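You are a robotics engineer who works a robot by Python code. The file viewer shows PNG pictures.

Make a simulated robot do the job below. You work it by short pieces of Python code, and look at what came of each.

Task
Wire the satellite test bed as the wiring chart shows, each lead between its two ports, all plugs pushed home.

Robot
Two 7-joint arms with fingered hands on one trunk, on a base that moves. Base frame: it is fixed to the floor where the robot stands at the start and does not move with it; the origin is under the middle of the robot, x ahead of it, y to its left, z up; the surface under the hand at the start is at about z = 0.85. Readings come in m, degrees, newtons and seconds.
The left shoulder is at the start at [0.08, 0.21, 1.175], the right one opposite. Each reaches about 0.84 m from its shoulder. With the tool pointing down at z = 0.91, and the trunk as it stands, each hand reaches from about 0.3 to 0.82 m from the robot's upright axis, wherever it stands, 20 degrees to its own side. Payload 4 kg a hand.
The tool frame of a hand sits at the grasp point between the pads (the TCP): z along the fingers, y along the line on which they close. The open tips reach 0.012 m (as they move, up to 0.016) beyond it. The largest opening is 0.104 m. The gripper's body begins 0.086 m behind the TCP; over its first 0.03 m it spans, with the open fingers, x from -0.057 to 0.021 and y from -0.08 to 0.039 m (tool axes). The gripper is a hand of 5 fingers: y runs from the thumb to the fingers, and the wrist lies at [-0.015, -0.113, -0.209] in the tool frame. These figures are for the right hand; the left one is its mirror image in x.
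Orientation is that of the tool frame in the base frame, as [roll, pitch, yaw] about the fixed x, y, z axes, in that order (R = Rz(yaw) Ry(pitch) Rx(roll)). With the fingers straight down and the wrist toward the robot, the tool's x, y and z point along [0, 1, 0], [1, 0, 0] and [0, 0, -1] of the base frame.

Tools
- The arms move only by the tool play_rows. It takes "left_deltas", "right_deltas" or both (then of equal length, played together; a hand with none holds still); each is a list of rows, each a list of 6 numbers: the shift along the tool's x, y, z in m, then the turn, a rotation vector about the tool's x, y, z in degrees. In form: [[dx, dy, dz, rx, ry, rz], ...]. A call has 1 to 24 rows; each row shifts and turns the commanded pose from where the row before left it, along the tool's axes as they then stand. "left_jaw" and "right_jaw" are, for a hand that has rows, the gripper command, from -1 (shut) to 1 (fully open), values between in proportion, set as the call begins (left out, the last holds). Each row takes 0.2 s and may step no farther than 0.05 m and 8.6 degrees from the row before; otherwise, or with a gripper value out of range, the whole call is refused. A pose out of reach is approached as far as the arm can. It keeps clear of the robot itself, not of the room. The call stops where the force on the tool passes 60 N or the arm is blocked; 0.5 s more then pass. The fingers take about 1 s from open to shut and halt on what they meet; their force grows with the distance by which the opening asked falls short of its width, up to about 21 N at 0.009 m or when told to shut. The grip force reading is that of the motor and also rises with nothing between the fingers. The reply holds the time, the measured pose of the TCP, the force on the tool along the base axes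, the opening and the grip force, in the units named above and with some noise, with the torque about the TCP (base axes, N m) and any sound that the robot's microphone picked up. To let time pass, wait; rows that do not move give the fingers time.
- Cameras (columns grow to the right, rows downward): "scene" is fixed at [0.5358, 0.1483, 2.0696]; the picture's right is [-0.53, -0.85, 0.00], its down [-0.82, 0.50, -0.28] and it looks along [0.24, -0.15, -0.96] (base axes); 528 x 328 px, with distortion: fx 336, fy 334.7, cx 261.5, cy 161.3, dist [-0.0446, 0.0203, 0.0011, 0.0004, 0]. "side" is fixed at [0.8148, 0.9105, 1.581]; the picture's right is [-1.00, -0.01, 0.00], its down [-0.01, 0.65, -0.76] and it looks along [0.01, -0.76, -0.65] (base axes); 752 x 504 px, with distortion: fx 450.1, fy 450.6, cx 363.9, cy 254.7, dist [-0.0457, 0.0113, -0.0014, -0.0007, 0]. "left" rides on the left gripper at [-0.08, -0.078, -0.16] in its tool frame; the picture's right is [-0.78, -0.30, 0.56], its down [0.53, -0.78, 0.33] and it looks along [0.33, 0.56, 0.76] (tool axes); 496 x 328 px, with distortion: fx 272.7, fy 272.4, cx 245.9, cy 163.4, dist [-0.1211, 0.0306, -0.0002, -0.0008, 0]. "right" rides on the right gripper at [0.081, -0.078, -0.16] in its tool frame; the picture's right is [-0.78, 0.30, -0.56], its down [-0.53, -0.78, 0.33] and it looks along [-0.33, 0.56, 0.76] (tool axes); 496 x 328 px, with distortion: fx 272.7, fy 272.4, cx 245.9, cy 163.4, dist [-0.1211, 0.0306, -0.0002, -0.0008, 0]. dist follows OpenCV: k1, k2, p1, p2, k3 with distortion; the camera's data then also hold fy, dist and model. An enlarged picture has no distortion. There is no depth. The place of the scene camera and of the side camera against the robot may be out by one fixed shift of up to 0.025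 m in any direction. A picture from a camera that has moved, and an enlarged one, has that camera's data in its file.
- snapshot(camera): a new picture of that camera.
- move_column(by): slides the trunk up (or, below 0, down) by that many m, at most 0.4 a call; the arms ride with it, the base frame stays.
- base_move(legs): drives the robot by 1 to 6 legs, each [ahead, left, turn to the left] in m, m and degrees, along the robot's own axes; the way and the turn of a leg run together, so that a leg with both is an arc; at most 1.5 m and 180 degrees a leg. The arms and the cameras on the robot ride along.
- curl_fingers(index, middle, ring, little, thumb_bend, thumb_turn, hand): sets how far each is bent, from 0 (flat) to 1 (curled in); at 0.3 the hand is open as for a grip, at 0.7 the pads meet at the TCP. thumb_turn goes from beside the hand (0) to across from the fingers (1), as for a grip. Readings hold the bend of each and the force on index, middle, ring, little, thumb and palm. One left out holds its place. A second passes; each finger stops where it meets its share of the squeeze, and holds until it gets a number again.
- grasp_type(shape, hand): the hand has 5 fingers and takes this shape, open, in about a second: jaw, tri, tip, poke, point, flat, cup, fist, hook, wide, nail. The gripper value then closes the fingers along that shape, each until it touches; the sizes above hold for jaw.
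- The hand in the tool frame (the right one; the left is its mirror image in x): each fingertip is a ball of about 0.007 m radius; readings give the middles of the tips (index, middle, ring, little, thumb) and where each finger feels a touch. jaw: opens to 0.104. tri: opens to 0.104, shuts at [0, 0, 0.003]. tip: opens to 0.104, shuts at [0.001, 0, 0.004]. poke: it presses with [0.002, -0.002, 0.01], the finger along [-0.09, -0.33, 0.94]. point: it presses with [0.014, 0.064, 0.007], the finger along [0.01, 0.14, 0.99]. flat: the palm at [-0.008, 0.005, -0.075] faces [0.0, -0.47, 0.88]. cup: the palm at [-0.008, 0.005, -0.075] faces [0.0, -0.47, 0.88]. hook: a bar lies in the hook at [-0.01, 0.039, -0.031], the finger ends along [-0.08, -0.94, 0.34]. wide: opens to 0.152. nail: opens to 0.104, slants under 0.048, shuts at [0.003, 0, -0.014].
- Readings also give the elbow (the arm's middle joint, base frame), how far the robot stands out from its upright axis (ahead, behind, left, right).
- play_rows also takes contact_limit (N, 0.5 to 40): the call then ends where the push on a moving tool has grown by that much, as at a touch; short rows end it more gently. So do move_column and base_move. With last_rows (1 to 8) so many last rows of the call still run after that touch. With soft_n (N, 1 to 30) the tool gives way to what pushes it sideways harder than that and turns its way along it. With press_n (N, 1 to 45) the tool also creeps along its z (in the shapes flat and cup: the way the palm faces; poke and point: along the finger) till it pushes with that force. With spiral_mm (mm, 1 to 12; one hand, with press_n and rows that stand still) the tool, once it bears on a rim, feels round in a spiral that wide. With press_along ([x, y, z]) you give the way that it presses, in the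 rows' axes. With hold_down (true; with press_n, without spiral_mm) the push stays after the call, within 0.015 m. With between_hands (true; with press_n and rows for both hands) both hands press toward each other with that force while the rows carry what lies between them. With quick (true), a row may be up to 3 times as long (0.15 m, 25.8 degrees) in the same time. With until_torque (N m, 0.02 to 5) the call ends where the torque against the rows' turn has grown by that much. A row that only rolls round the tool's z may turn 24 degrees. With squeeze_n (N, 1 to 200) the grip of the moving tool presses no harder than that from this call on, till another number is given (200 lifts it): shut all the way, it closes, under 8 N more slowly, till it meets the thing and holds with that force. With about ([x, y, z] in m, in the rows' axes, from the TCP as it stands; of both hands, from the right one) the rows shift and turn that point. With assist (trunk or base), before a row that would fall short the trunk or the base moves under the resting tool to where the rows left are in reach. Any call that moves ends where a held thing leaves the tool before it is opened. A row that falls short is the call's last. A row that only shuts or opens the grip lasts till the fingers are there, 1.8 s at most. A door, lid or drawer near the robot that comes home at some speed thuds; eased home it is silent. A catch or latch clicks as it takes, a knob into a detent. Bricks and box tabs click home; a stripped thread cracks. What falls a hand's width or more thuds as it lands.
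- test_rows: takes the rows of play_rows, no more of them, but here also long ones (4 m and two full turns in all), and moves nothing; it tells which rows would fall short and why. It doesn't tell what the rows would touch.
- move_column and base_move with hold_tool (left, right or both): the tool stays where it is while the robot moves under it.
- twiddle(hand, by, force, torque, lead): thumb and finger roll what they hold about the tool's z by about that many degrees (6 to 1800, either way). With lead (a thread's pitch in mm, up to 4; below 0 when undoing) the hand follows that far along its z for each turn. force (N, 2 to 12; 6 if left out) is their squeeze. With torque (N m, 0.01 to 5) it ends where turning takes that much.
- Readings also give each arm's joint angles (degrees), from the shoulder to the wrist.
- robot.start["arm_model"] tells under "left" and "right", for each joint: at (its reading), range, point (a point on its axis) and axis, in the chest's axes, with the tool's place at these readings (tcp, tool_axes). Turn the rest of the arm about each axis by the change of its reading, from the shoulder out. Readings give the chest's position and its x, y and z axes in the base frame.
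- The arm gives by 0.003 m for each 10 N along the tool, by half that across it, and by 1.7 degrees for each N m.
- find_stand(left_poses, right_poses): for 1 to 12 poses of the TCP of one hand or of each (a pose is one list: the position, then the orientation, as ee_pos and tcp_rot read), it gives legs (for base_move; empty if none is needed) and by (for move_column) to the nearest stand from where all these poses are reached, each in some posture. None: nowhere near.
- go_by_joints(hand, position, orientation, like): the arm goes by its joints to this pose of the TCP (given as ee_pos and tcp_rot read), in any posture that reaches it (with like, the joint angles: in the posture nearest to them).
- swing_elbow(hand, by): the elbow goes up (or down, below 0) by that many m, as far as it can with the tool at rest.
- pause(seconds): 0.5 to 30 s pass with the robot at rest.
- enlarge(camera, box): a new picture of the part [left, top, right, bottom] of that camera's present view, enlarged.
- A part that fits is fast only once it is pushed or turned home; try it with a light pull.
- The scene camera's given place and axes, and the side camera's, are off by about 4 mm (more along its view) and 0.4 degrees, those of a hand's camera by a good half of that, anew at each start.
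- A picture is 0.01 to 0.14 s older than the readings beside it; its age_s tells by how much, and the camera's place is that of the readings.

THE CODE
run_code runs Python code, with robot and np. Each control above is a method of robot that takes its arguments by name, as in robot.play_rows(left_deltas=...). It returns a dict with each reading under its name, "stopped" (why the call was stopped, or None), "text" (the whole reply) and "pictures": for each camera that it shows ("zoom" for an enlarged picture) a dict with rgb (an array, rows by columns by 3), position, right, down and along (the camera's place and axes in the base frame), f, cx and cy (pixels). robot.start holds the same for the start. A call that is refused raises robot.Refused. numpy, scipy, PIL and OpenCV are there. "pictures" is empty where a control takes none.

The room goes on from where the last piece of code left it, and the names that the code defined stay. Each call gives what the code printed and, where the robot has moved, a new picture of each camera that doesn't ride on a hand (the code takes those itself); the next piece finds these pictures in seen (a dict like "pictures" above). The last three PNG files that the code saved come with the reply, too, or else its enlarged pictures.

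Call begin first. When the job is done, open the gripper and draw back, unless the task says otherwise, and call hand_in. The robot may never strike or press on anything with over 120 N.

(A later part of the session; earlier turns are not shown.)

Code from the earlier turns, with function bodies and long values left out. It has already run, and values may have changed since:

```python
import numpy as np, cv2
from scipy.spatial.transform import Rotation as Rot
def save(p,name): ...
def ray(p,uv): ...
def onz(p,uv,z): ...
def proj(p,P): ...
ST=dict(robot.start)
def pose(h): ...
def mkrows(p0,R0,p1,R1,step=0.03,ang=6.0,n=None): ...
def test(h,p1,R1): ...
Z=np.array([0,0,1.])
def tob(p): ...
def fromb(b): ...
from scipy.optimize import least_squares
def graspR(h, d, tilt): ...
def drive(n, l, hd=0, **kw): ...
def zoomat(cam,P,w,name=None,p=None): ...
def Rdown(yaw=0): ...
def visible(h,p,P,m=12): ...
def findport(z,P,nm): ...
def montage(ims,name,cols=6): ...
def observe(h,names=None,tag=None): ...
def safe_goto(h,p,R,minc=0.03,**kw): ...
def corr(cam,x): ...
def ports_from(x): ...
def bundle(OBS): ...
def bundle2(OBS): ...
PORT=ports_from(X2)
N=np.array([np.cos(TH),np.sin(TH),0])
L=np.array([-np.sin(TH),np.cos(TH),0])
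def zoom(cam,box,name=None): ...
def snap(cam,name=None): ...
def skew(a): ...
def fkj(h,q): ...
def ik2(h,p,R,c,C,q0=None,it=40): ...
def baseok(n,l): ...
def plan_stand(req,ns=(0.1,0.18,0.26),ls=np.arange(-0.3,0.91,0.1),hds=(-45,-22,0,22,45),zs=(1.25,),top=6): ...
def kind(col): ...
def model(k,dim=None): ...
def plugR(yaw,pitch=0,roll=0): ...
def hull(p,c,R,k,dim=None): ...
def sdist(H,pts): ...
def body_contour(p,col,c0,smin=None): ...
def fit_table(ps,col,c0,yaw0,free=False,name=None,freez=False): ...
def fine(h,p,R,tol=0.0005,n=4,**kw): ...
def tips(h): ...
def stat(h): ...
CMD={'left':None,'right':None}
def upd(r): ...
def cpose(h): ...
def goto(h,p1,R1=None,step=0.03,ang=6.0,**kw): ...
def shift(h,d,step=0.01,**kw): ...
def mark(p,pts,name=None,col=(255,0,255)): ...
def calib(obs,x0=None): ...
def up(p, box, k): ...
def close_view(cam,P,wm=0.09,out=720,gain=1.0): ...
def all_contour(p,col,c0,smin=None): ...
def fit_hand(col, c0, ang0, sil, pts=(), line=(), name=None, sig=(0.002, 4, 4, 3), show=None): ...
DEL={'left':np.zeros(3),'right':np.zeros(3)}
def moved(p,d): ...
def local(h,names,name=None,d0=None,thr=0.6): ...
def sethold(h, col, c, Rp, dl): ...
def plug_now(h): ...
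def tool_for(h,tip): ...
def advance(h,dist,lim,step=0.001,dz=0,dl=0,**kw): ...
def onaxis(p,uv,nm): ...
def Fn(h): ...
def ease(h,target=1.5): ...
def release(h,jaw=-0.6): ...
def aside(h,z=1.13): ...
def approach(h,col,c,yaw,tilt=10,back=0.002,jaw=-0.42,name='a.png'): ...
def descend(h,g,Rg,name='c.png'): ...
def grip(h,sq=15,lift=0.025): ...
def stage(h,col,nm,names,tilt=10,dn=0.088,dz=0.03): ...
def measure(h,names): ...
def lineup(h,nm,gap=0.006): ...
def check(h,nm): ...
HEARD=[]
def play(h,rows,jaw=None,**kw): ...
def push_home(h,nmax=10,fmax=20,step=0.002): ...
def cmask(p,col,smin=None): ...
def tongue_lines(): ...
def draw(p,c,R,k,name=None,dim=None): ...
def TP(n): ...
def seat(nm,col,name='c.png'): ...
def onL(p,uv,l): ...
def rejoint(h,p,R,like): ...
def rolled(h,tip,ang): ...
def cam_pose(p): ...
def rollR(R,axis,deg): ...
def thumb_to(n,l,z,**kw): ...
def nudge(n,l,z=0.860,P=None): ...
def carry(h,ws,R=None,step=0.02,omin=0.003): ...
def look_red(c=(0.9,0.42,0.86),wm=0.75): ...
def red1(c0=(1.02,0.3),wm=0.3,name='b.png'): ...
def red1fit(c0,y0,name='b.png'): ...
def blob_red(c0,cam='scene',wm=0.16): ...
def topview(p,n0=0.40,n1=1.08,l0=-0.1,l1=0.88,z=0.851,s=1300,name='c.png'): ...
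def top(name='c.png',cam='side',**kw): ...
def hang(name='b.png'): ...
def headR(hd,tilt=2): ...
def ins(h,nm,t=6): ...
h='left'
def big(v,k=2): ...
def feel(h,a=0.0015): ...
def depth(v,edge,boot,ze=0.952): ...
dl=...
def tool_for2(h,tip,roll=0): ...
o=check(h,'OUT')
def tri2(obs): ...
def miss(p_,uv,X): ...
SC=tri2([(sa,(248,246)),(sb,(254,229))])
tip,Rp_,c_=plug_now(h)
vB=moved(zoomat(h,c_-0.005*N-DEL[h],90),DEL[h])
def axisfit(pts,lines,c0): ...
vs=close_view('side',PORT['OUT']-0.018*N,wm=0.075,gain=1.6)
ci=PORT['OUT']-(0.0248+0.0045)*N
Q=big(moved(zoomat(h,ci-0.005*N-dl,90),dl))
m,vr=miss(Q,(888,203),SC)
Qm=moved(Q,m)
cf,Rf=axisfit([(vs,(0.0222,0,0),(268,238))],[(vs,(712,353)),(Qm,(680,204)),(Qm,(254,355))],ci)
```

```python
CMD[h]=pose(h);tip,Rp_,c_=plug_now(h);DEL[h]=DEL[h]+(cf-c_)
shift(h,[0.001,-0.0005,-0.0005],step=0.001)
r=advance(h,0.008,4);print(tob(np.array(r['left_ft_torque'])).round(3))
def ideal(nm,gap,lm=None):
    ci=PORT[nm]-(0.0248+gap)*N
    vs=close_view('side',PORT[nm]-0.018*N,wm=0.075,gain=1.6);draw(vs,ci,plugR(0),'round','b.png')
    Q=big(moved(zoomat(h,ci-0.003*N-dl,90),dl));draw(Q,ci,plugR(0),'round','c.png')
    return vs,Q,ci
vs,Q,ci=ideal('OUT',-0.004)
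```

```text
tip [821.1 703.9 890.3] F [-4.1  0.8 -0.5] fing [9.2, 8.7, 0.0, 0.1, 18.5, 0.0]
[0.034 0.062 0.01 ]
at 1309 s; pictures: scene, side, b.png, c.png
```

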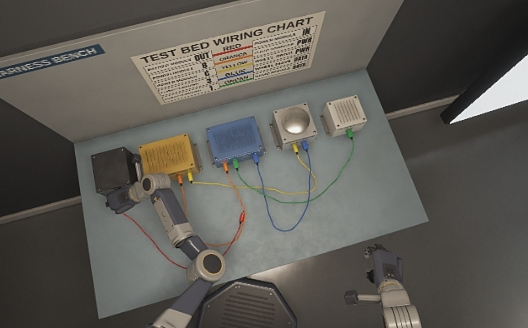

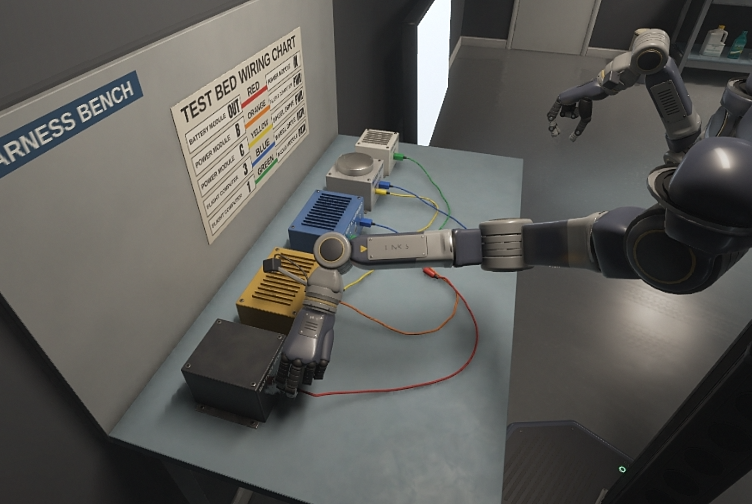

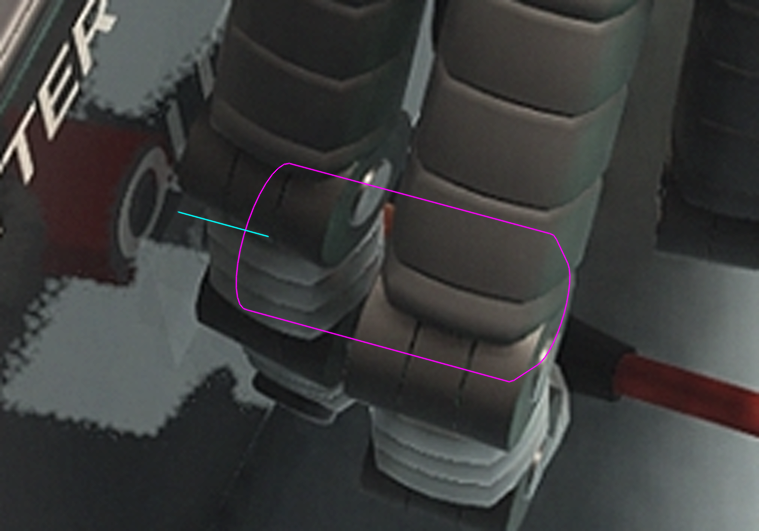

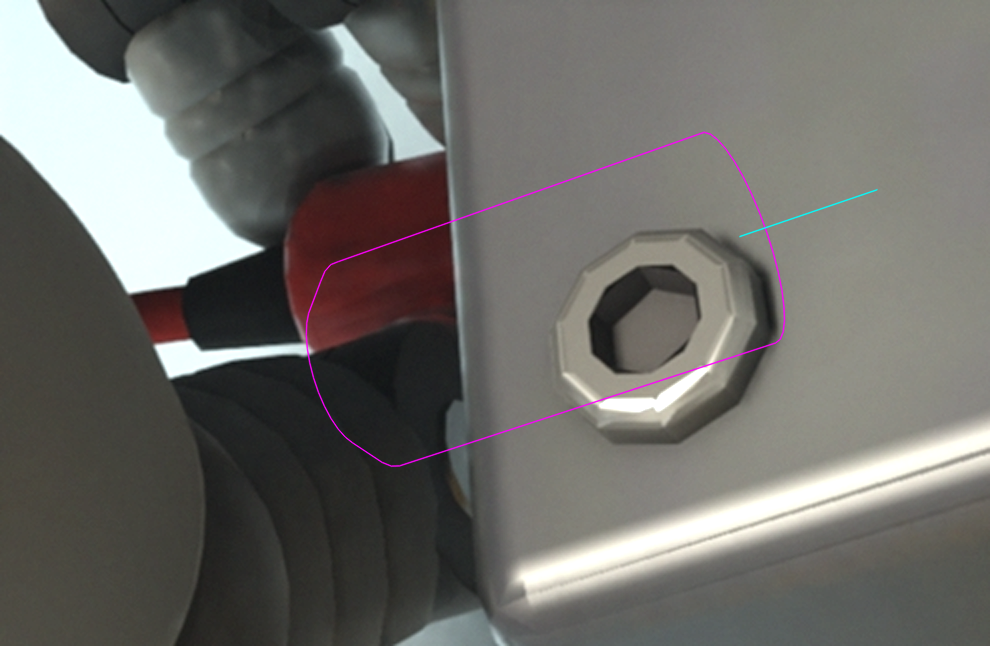

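```python
stat(h);print(ST['left_fingertips'],ST['left_touch'])
m,vr=miss(Q,(646,318),SC);print((tob(m)*1000).round(1));Qm=moved(Q,m)
cf,Rf=axisfit([(vs,(-0.0245,0,0),(620,375))],[(vs,(560,355)),(Qm,(190,316)),(Qm,(288,298)),(Qm,(455,264))],ci)
print('boot',tob(tri2([(vs,(620,375)),(Qm,(190,316))])))
montage([draw(vs,cf,Rf,'round'),draw(Qm,cf,Rf,'round')[60:600,50:800]],'a.png',2)
```

```text
left tcp [0.7897 0.7035 0.896 ] F [-4.7  1.8 -0.6] open 0.0074 grip 19.6 [9.2, 8.7, 0.0, 0.1, 18.5, 0.0] q [ -12.   55.   71.   57. -105.  -73.   97.]
[[-0.0102, 0.009, 0.0047], [0.0094, 0.0125, 0.0041], [0.0266, -0.0048, -0.0652], [0.0371, -0.0055, -0.0705], [0.0021, -0.0131, 0.0026]] [[-0.0081, 0.0056, 0.0058], [0.0074, 0.0083, 0.0038], None, None, [0.0018, -0.008, 0.003]]
[-0.5 -1.4 -0.8]
yaw,pitch [-6. -4.] tip [820.1 702.2 887.1] centre [795.5 704.8 888.9]
boot [0.7705 0.7075 0.8913]
at 1309 s; pictures: a.png
```

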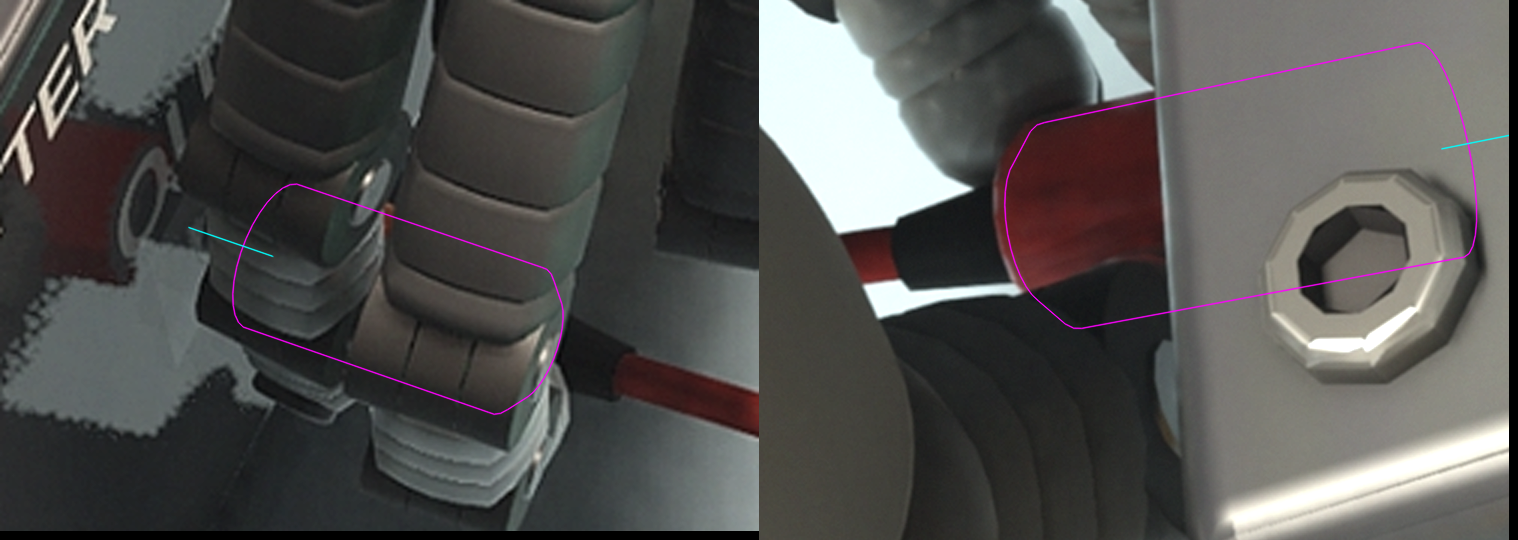

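```python
def tweak(h,dv,yaw=0,pitch=0,n=3):
    p,R=cpose(h);R1=Rot.from_rotvec(Z*np.radians(yaw)-L*np.radians(pitch)).as_matrix()@R
    rows=mkrows(p,R,p+fromb(dv),R1,0.0012,1.0);r=play(h,rows);r=play(h,[[0]*6]*3)
    print('F',tob(r[h+'_mean force']).round(1),'T',tob(np.array(r[h+'_ft_torque'])).round(2),ST[h+'_finger forces'],ST[h+'_opening'],HEARD)
    return r
HEARD.clear()
r=tweak(h,[0.0005,-0.0035,-0.001],yaw=3)
vs,Q,ci=ideal('OUT',-0.004)
```

```text
F [-4.1  0.8 -0.4] T [0.   0.02 0.01] [10.6, 7.8, 0.0, 0.1, 18.5, 0.0] 0.0072 []
at 1311 s; pictures: scene, side, b.png, c.png
```

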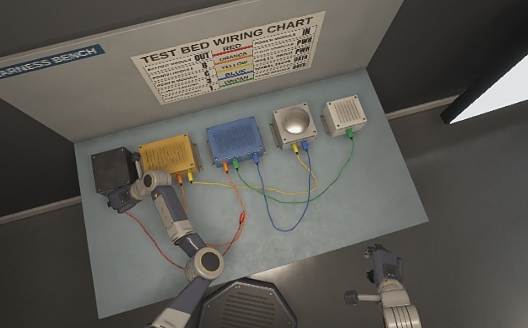

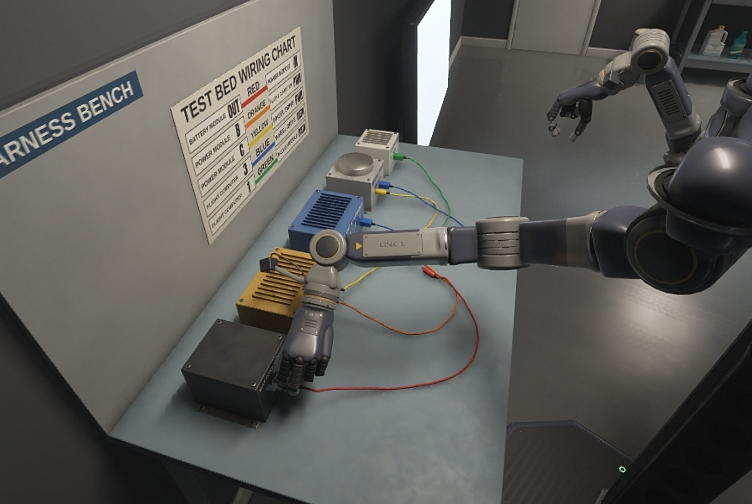

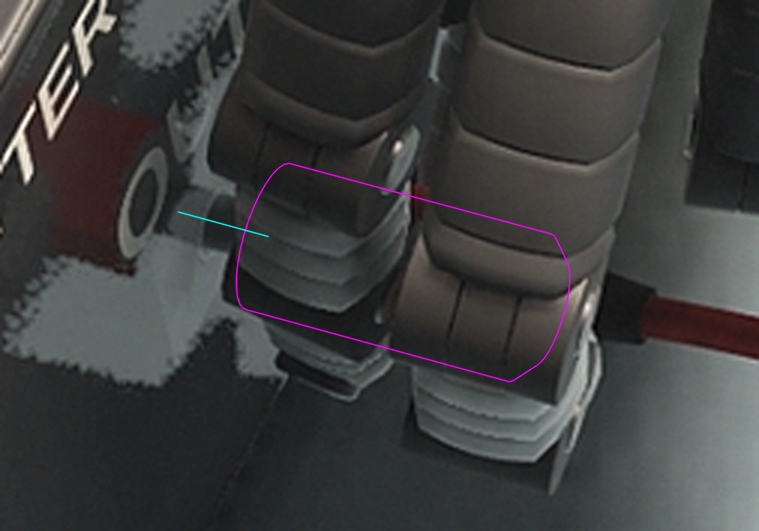

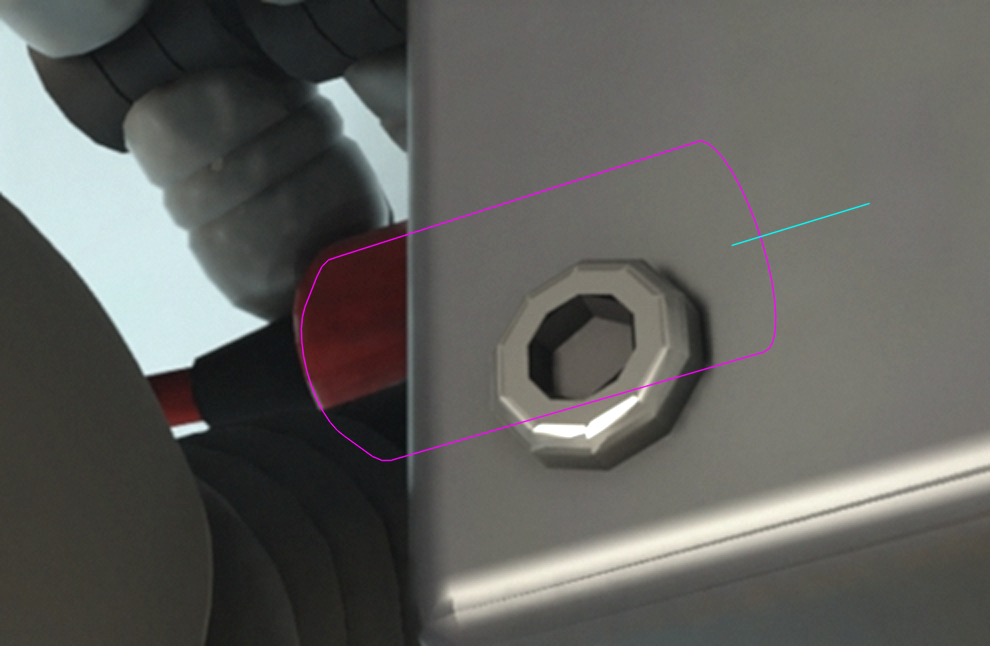

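```python
m,vr=miss(Q,(582,346),SC);Qm=moved(Q,m);print('boot',(tob(tri2([(vs,(647,316)),(Qm,(197,392))]))*1000).round(1))
r=tweak(h,[0.002,0,0]);r=tweak(h,[0.002,0,0])
vs,Q,ci=ideal('OUT',-0.005)
```

```text
boot [770.8 700.7 891.2]
F [-6.8  0.6  0.6] T [0.01 0.02 0.03] [11.6, 8.0, 0.1, 0.0, 19.9, 0.0] 0.0079 []
F [-8.7 -0.3  0.9] T [0.01 0.02 0.02] [11.4, 9.3, 0.0, 0.1, 18.8, 0.1] 0.0072 []
at 1314 s; pictures: scene, side, b.png, c.png
```

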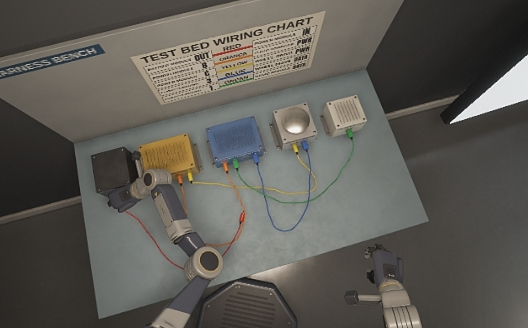

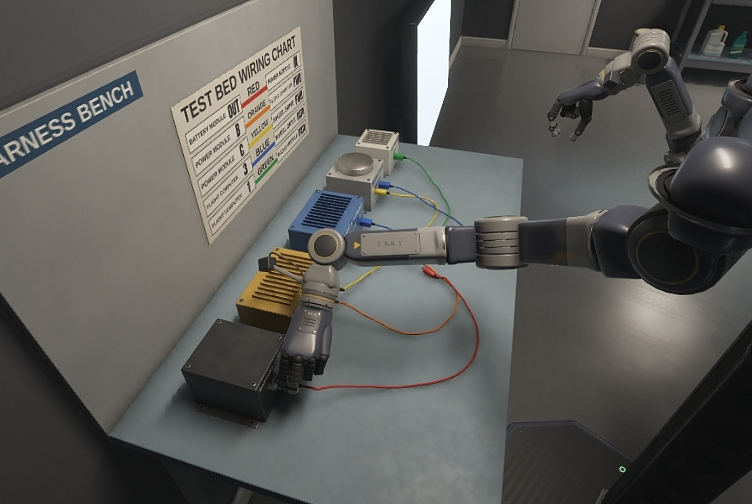

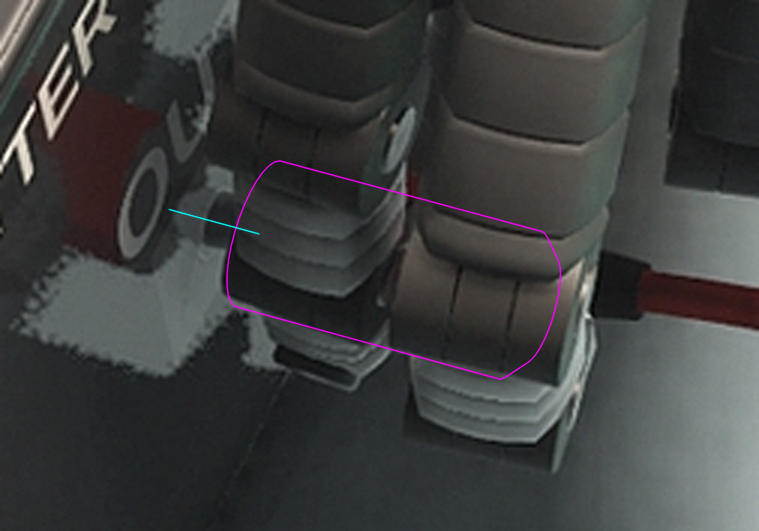

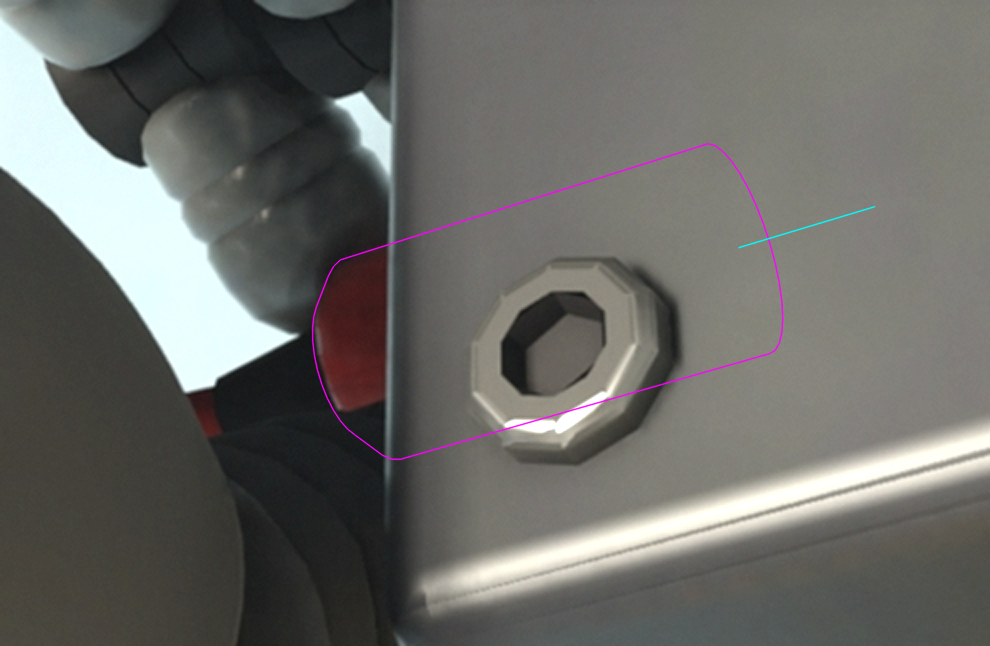

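```python
def booterr(nm,uvs,uvo,uvsc):
    m,vr=miss(Q,uvsc,SC);B=tri2([(vs,uvs),(moved(Q,m),uvo)]);e=tob(B-PORT[nm]);print('boot rel port',(e*1000).round(1));return e
e=booterr('OUT',(640,291),(219,412),(553,343))
r=tweak(h,[0.0005,-0.4*e[1],-0.4*e[2]])
vs,Q,ci=ideal('OUT',-0.005)
```

```text
boot rel port [-44.6  -3.8   2.1]
F [-9.8 -0.3  1.5] T [ 0.04 -0.04  0.02] [11.3, 9.8, 0.0, 0.1, 19.4, 0.1] 0.0072 []
at 1315 s; pictures: scene, side, b.png, c.png
```

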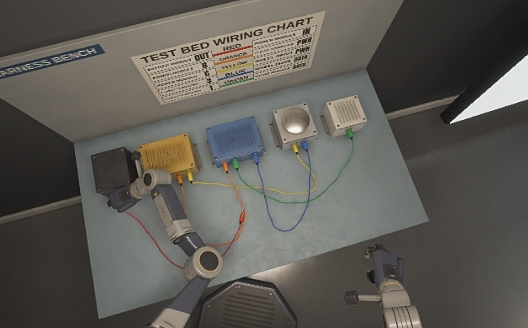

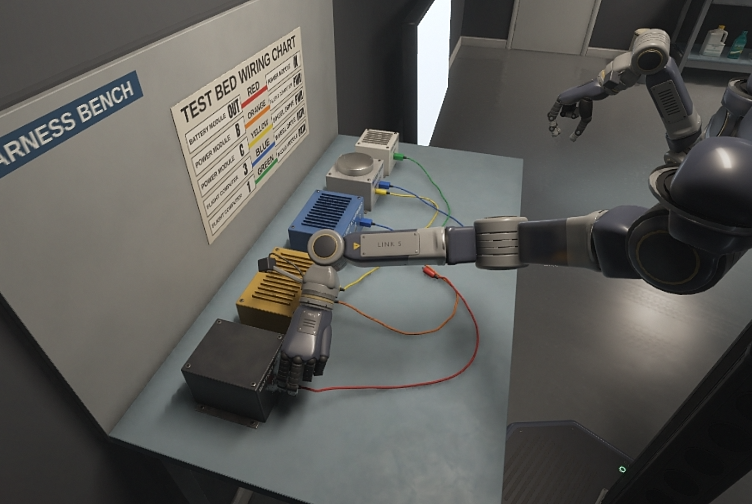

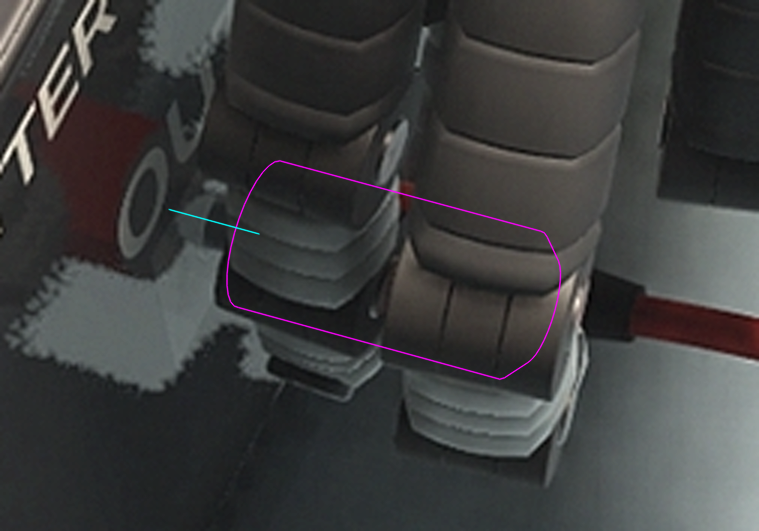

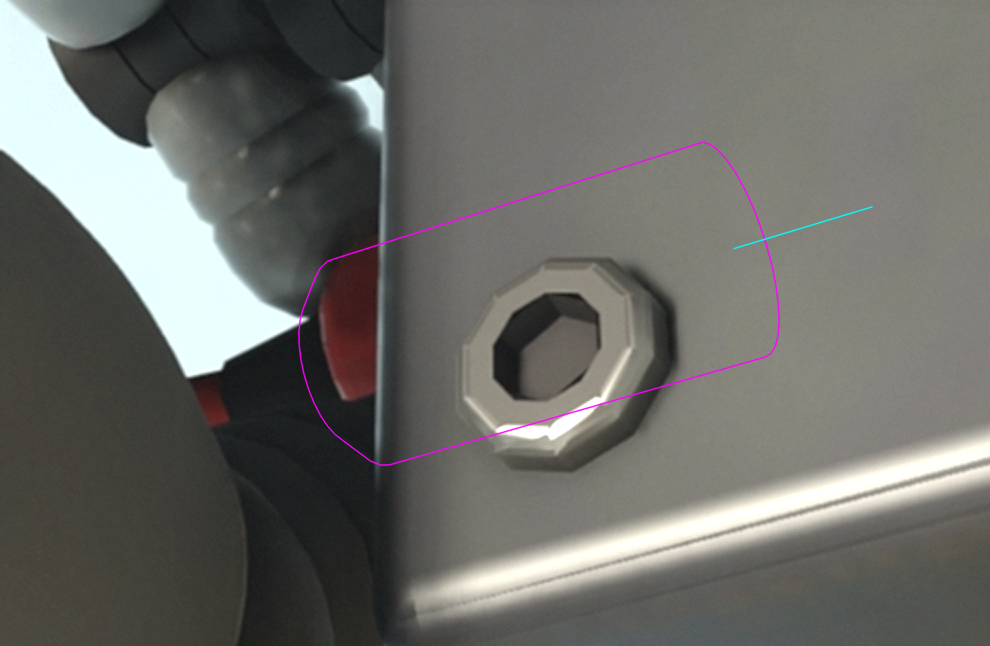

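```python
e=booterr('OUT',(637,313),(226,395),(547,347))
r=tweak(h,[0.0015,-0.4*e[1],-0.4*e[2]])
for i in range(3):
    if HEARD or -tob(r[h+'_mean force'])[0]>16: break
    r=tweak(h,[0.0018,0,0])
vs,Q,ci=ideal('OUT',-0.0098)
```

```text
boot rel port [-44.6  -2.1   0.7]
F [-9.9 -0.4  2.1] T [ 0.01 -0.01 -0.02] [10.9, 10.0, 0.0, 0.0, 20.0, 0.1] 0.0071 []
F [-9.8  0.2  2. ] T [-0.01  0.01  0.04] [11.7, 8.5, 0.1, 0.0, 19.3, 0.0] 0.0071 []
  >> heard: snap
F [-10.4  -0.3   2.2] T [ 0.02  0.02 -0.02] [11.9, 9.1, 0.1, 0.0, 19.5, 0.0] 0.0072 ['heard: snap']
at 1320 s; pictures: scene, side, b.png, c.png
```

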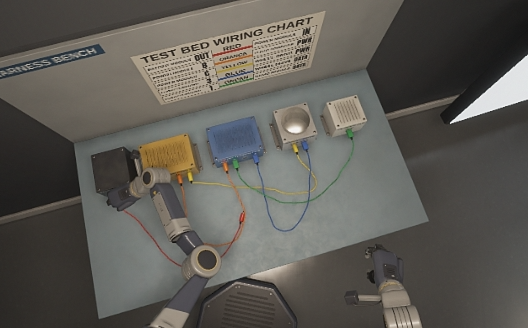

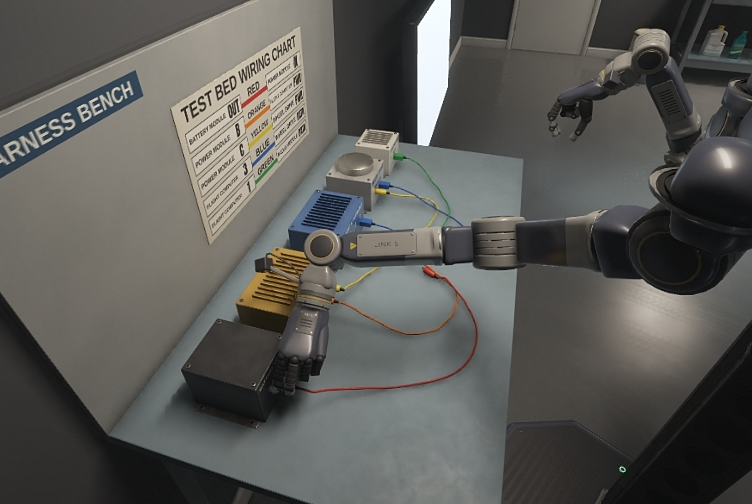

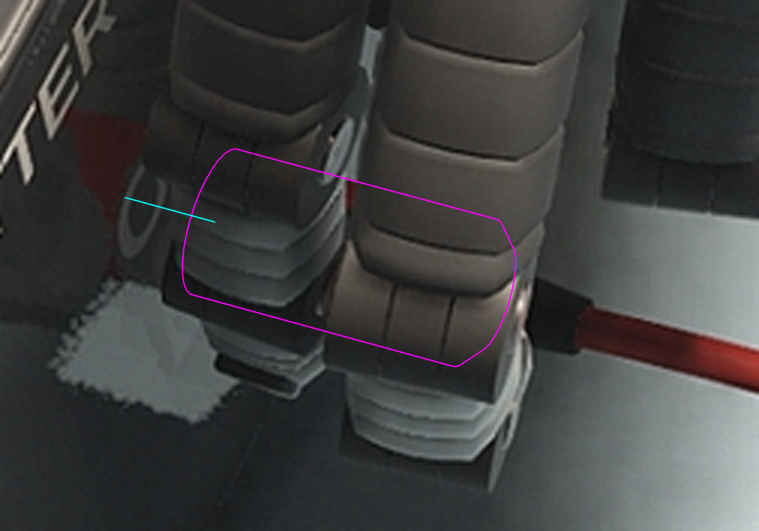

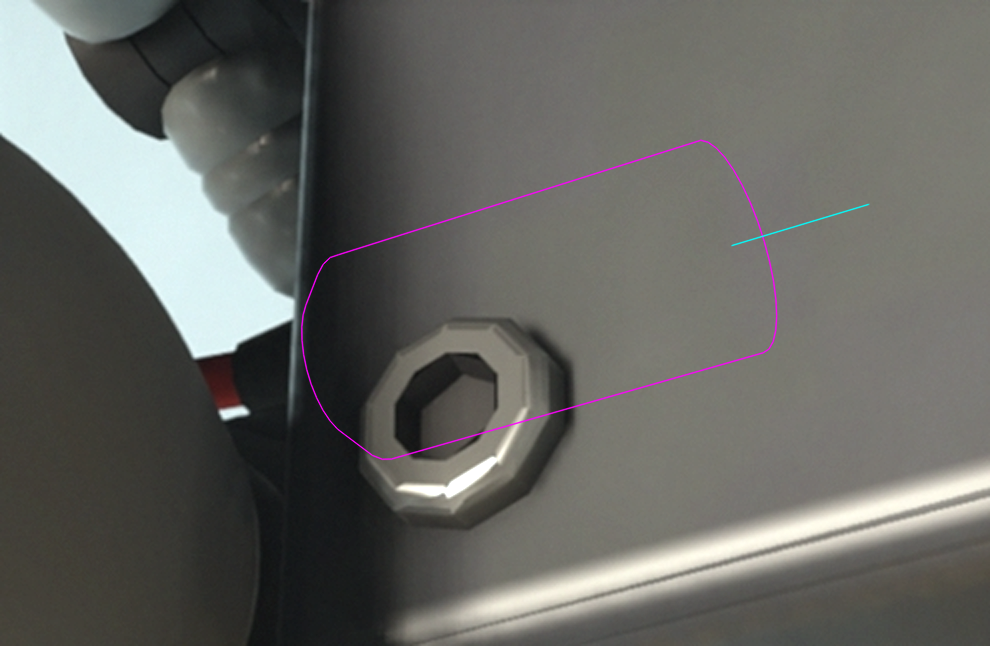

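```python
r=tweak(h,[0.0016,0,0.0006])
ease(h)
release(h,jaw=-0.62)
shift(h,[-0.07,-0.03,0.05],step=0.02)
seat('OUT','red','a.png');top('c.png','side')
```

```text
F [-12.3  -0.9   0.5] T [0.03 0.02 0.05] [11.2, 9.3, 0.1, 0.0, 19.9, 0.1] 0.0072 ['heard: snap']
  F [-12.4  -0.8   0.7] [798.1 700.5 895.2]
  F [-9.9  0.5  1.9] [798.  700.  895.4]
  F [-7.2  1.   0.6] [797.6 699.8 895.4]
  F [-5.1 -0.6  0.2] [796.2 700.7 894.8]
  F [-1.2  0.6  0.4] [795.3 700.7 895.6]
  F [1.7 0.5 0.9] [794.9 700.2 895.3]
open 0.0192 [0.0, 0.1, 0.0, 0.0, 0.1, 0.0] [-0.1 -0.3  0.1]
at 1335 s; pictures: scene, side, a.png, c.png
```

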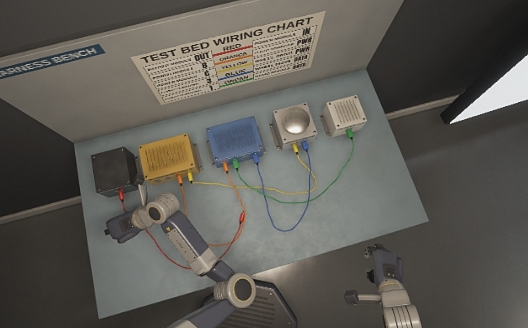

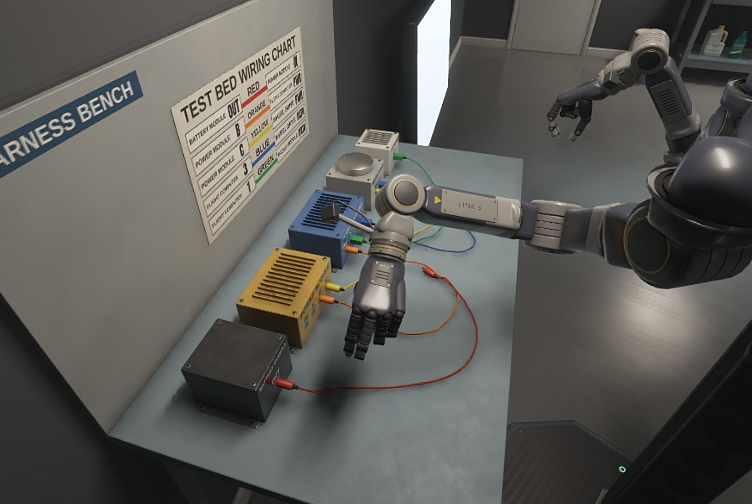

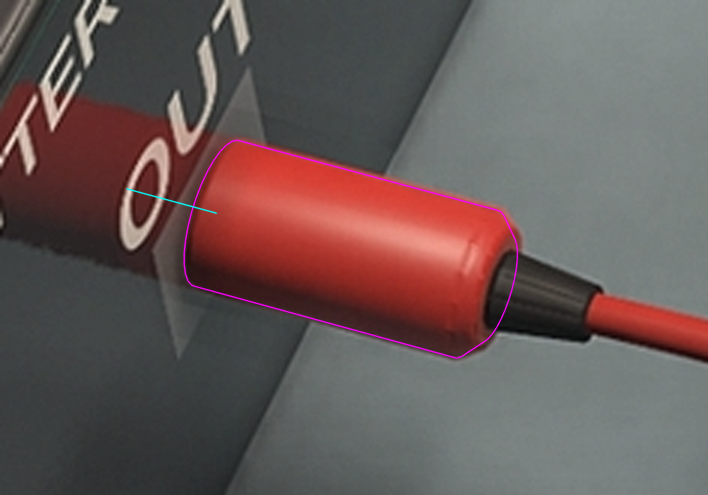

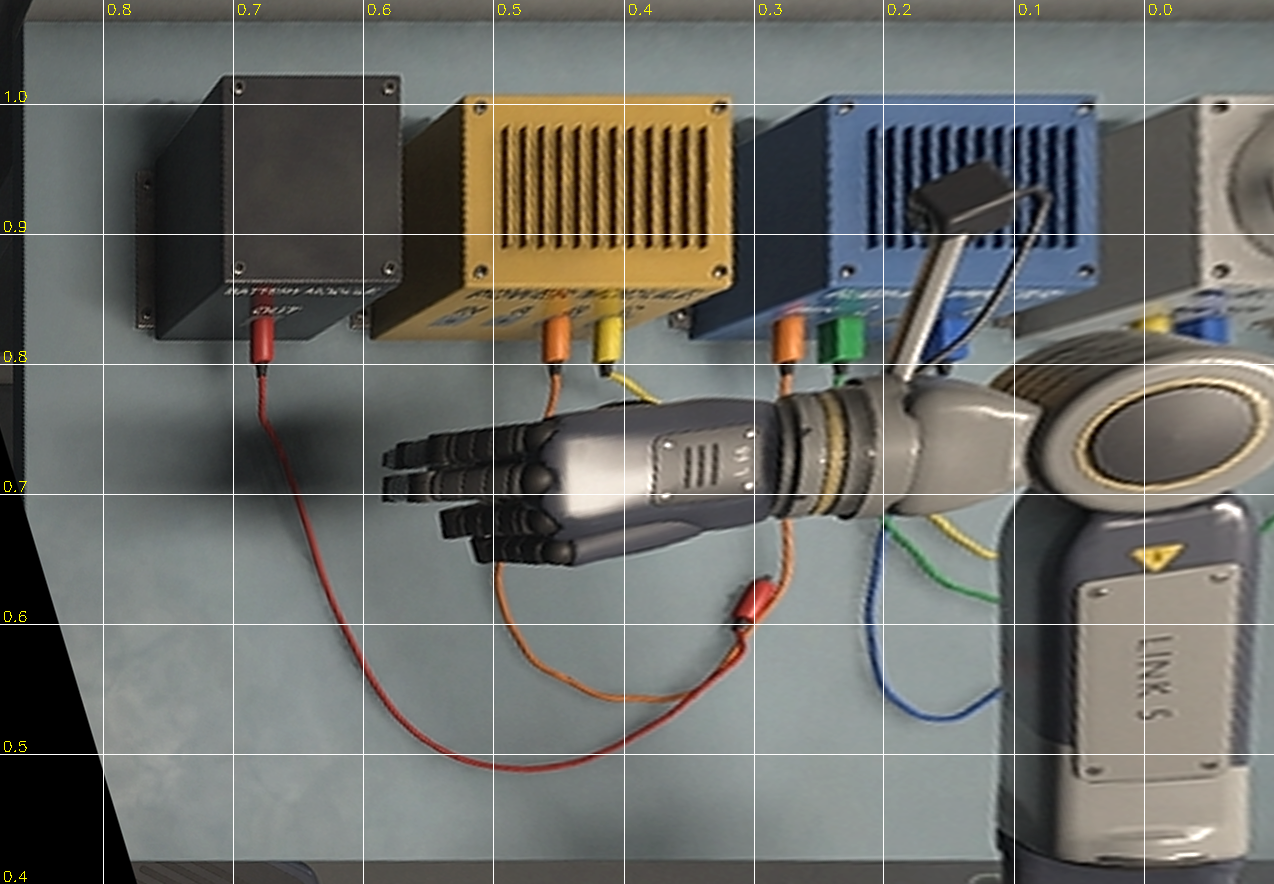

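```python
c1=fromb([0.617,0.306,0.8562])
va=close_view('side',c1,wm=0.16,gain=1.3);save(va,'a.png');vb=close_view('scene',c1,wm=0.2,gain=1.3);save(vb,'b.png')
Ri=rollR(graspR('left',plugR(8)[:,0],6),N,15)
req=[('left',c1+0.006*Z,graspR('left',plugR(-34)[:,0],6)),('left',fromb([0.69,0.55,0.92]),Ri),('left',PORT['IN']-0.015*N+0.006*Z,Ri)]
o=plan_stand(req,ns=(0.05,0.1,0.15),ls=np.arange(0.0,0.41,0.08),hds=(-10,-26),zs=(1.25,),top=6)
```

```text
(37, 0.1, np.float64(0.24), -26, 1.25, [array([-68.,  44.,  95.,  99., -71., -66.,  57.]), array([-16.,  48.,  72.,  79., -93., -73.,  78.]), array([ 10.,  57.,  52.,  39., -94., -76.,  96.])])
(34, 0.1, np.float64(0.16), -26, 1.25, [array([-62.,  41., 101., 106., -59., -63.,  41.]), array([ -3.,  47.,  68.,  77., -87., -66.,  70.]), array([ 21.,  58.,  48.,  36., -91., -70.,  92.])])
(33, 0.1, np.float64(0.32), -26, 1.25, [array([-69.,  48.,  87.,  89., -80., -71.,  71.]), array([-26.,  51.,  74.,  76., -99., -79.,  87.]), array([  2.,  59.,  54.,  36., -97., -82., 103.])])
(32, 0.15, np.float64(0.0), -26, 1.25, [array([-41.,  36., 113., 115., -28., -61.,   1.]), array([ 22.,  48.,  67.,  75., -75., -52.,  50.]), array([ 40.,  58.,  47.,  35., -86., -56.,  79.])])
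(31, 0.15, np.float64(0.16), -26, 1.25, [array([-72.,  51., 116., 114., -60., -53.,  36.]), array([-12.,  44.,  77.,  89., -84., -64.,  65.]), array([ 11.,  51.,  58.,  56., -90., -67.,  82.])])
(30, 0.15, np.float64(0.08), -10, 1.25, [array([-72.,  41., 104., 108., -53., -59.,  31.]), array([-12.,  48.,  67.,  75., -86., -63.,  67.]), array([ 11.,  59.,  46.,  32., -90., -67.,  90.])])
at 1335 s; pictures: a.png, b.png
```

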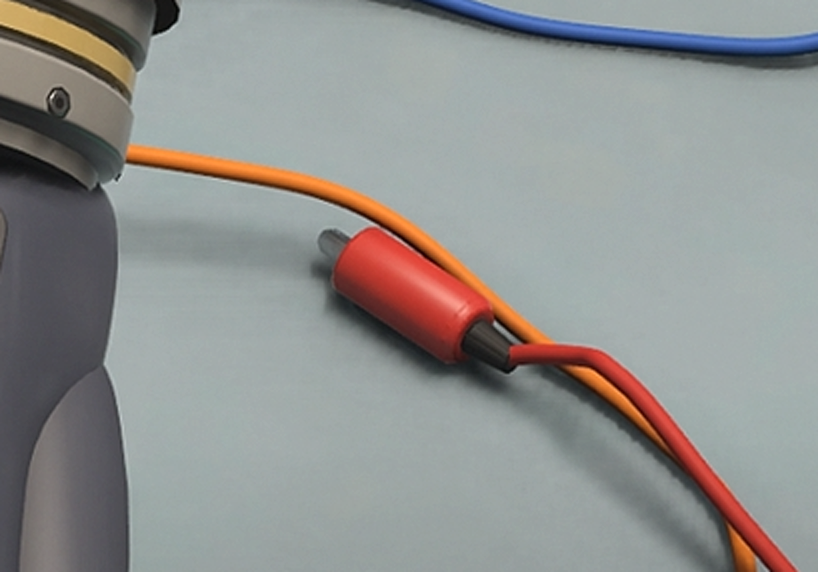

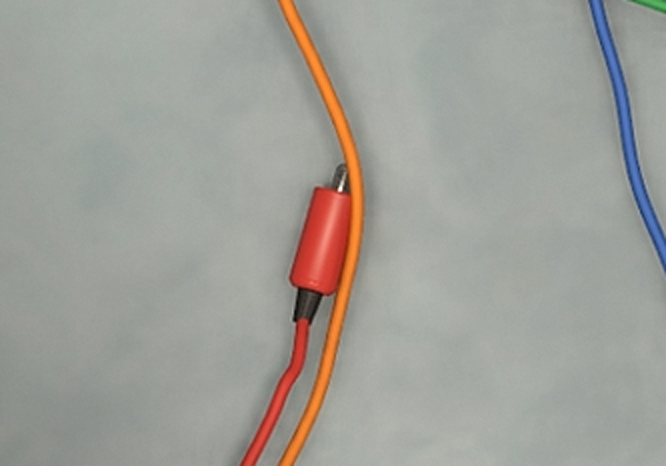

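```python
def curve3(p1,pts1,p2,pts2):
    pts2=np.array(pts2,float);t=np.linspace(0,len(pts2)-1,600);C2=np.c_[np.interp(t,range(len(pts2)),pts2[:,0]),np.interp(t,range(len(pts2)),pts2[:,1])]
    out=[]
    for uv in pts1:
        best=min((np.linalg.norm(C2-proj(p2,onz(p1,uv,zz))[0],axis=1).min(),zz) for zz in np.arange(0.847,0.89,0.0005))
        out.append(onz(p1,uv,best[1]));print(uv,tob(out[-1]),round(best[0],1))
    return np.array(out)
print('red');RC=curve3(vb,[(303,321),(301,342),(299,362),(280,395),(260,440),(245,465)],va,[(514,357),(560,355),(598,357),(620,376),(640,402),(680,455),(730,515),(780,570)])
print('orange');OC=curve3(vb,[(320,75),(345,140),(356,200),(350,260),(338,310),(331,345),(322,385),(300,440),(286,465)],va,[(130,155),(250,172),(330,190),(380,213),(440,255),(500,310),(540,342),(590,378),(650,430),(700,485),(735,540),(745,570)])
c1b=fromb([0.55,0.38,0.856]);va2=close_view('side',c1b,wm=0.24,gain=1.3);save(va2,'a.png');vb2=close_view('scene',c1b,wm=0.3,gain=1.3);save(vb2,'b.png')
```

```text
red
(303, 321) [0.5947 0.3217 0.858 ] 3.1
(301, 342) [0.5885 0.3237 0.8615] 0.7
(299, 362) [0.5827 0.3257 0.865 ] 0.1
(280, 395) [0.5745 0.3333 0.87  ] 0.8
(260, 440) [0.5638 0.3424 0.8665] 0.6
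(245, 465) [0.5582 0.3485 0.865 ] 0.9
orange
(320, 75) [0.6625 0.2978 0.87  ] 0.2
(345, 140) [0.6418 0.2956 0.8685] 0.6
(356, 200) [0.6241 0.2971 0.865 ] 0.5
(350, 260) [0.6081 0.3035 0.86  ] 0.9
(338, 310) [0.5952 0.3109 0.8565] 0.9
(331, 345) [0.5859 0.3156 0.855 ] 0.3
(322, 385) [0.5755 0.3212 0.853 ] 0.4
(300, 440) [0.5619 0.3317 0.851 ] 0.7
(286, 465) [0.5561 0.3376 0.8505] 0.8
at 1335 s; pictures: a.png, b.png
```

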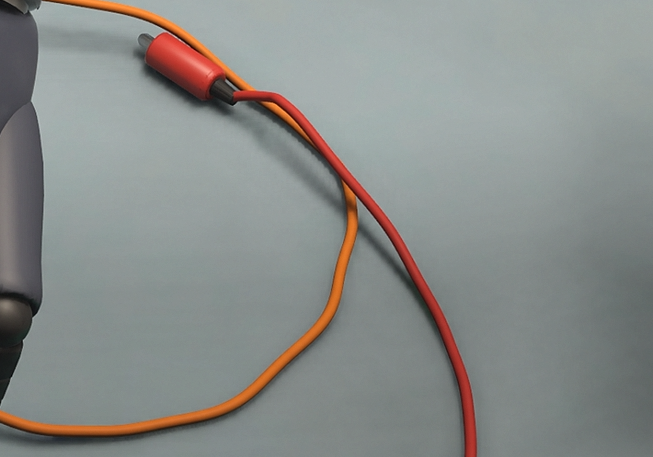

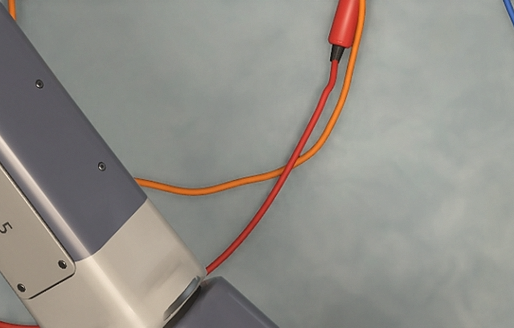

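```python
Rn=graspR(h,plugR(-20)[:,0],4)
safe_goto(h,fromb([0.66,0.62,1.06]),Rn,step=0.03)
drive(0.1,0.23,-26);CMD[h]=None;CMD['right']=None
g=fromb([0.571,0.336,0.868]);Rg=graspR(h,plugR(-42)[:,0],3)
print(test(h,g,Rg)[:60])
ok=safe_goto(h,g+0.05*Z,Rg,step=0.02,ang=5);play(h,[[0]*6]*2,jaw=-0.6);stat(h);print(tob(np.array(ST['left_elbow'])))
z=zoomat(h,g+fromb([0.015,-0.01,0]),150,'a.png');vs=close_view('side',g,wm=0.16,gain=1.3);save(vs,'b.png')
```

```text
base [  0.1     0.233 -26.462]
every row is in reach
left fingertips at the last pose, as n
left tcp [0.5733 0.3349 0.9194] F [-0.1  0.1  0.4] open 0.0191 grip 0.0 [0.0, 0.0, 0.0, 0.1, 0.0, 0.0] q [-74.  53. 103. 120. -67. -64.  31.]
[0.2035 0.1512 1.0724]
at 1342 s; pictures: scene, side, a.png, b.png
```

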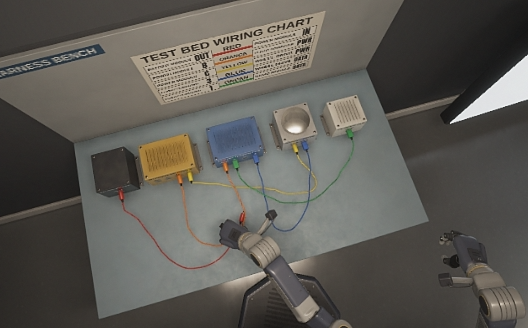

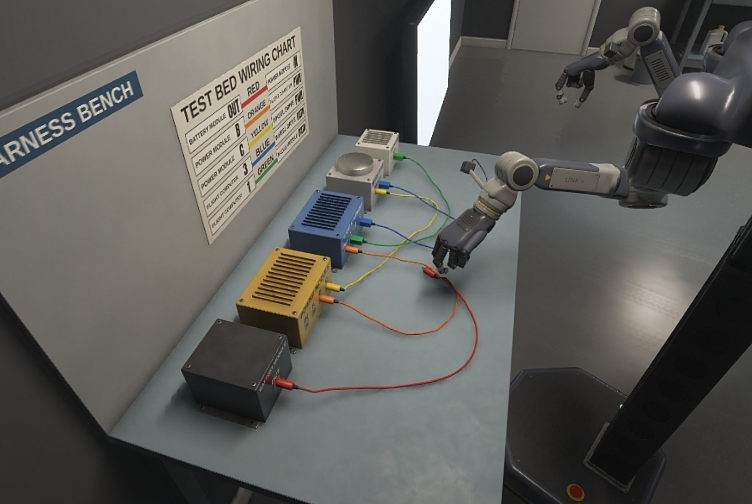

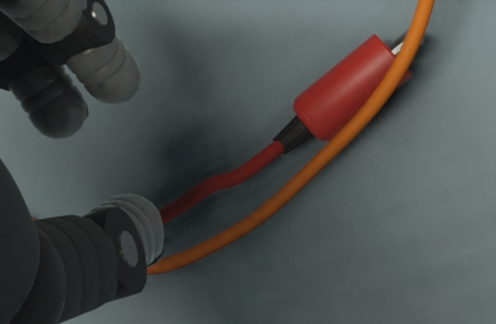

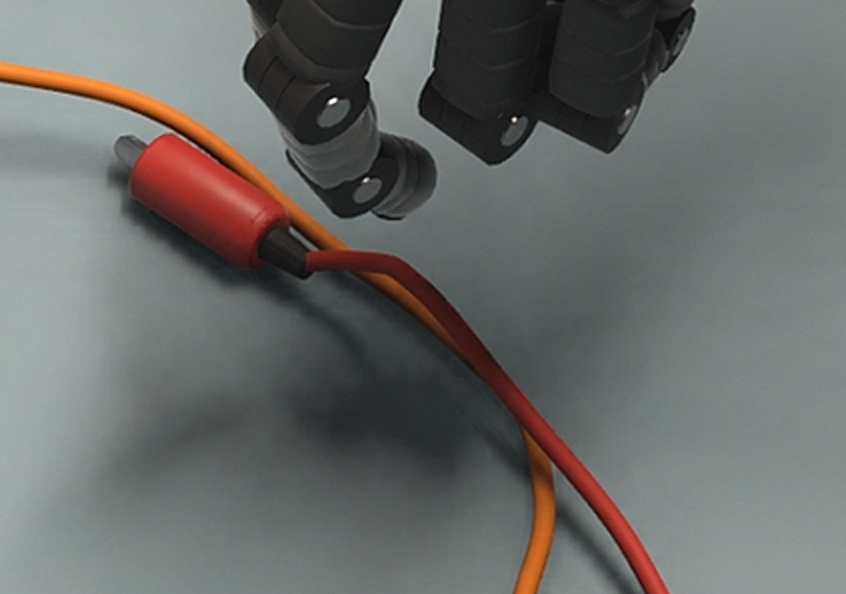

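```python
print([proj(z,q_)[0].round() for q_ in RC]);m,_=miss(z,(282,146),RC[0]);print((tob(m)*1000).round(1))
g=fromb([0.569,0.338,0.8695])-m
goto(h,g+0.015*Z,Rg,step=0.008,contact_limit=3);goto(h,g,Rg,step=0.003,contact_limit=2.5);play(h,[[0]*6]);stat(h)
z=zoomat(h,g,130,'a.png');vs=close_view('side',g,wm=0.12,gain=1.5);save(vs,'b.png')
```

```text
[array([281., 139.]), array([262., 155.]), array([243., 170.]), array([200., 185.]), array([164., 211.]), array([141., 222.])]
[1.6 0.8 0.5]
left tcp [0.569  0.3365 0.8692] F [-0.5 -0.5 -0.8] open 0.0191 grip 0.0 [0.0, 0.0, 0.0, 0.0, 0.0, 0.0] q [-79.  49. 112. 115. -63. -58.  37.]
at 1345 s; pictures: scene, side, a.png, b.png
```

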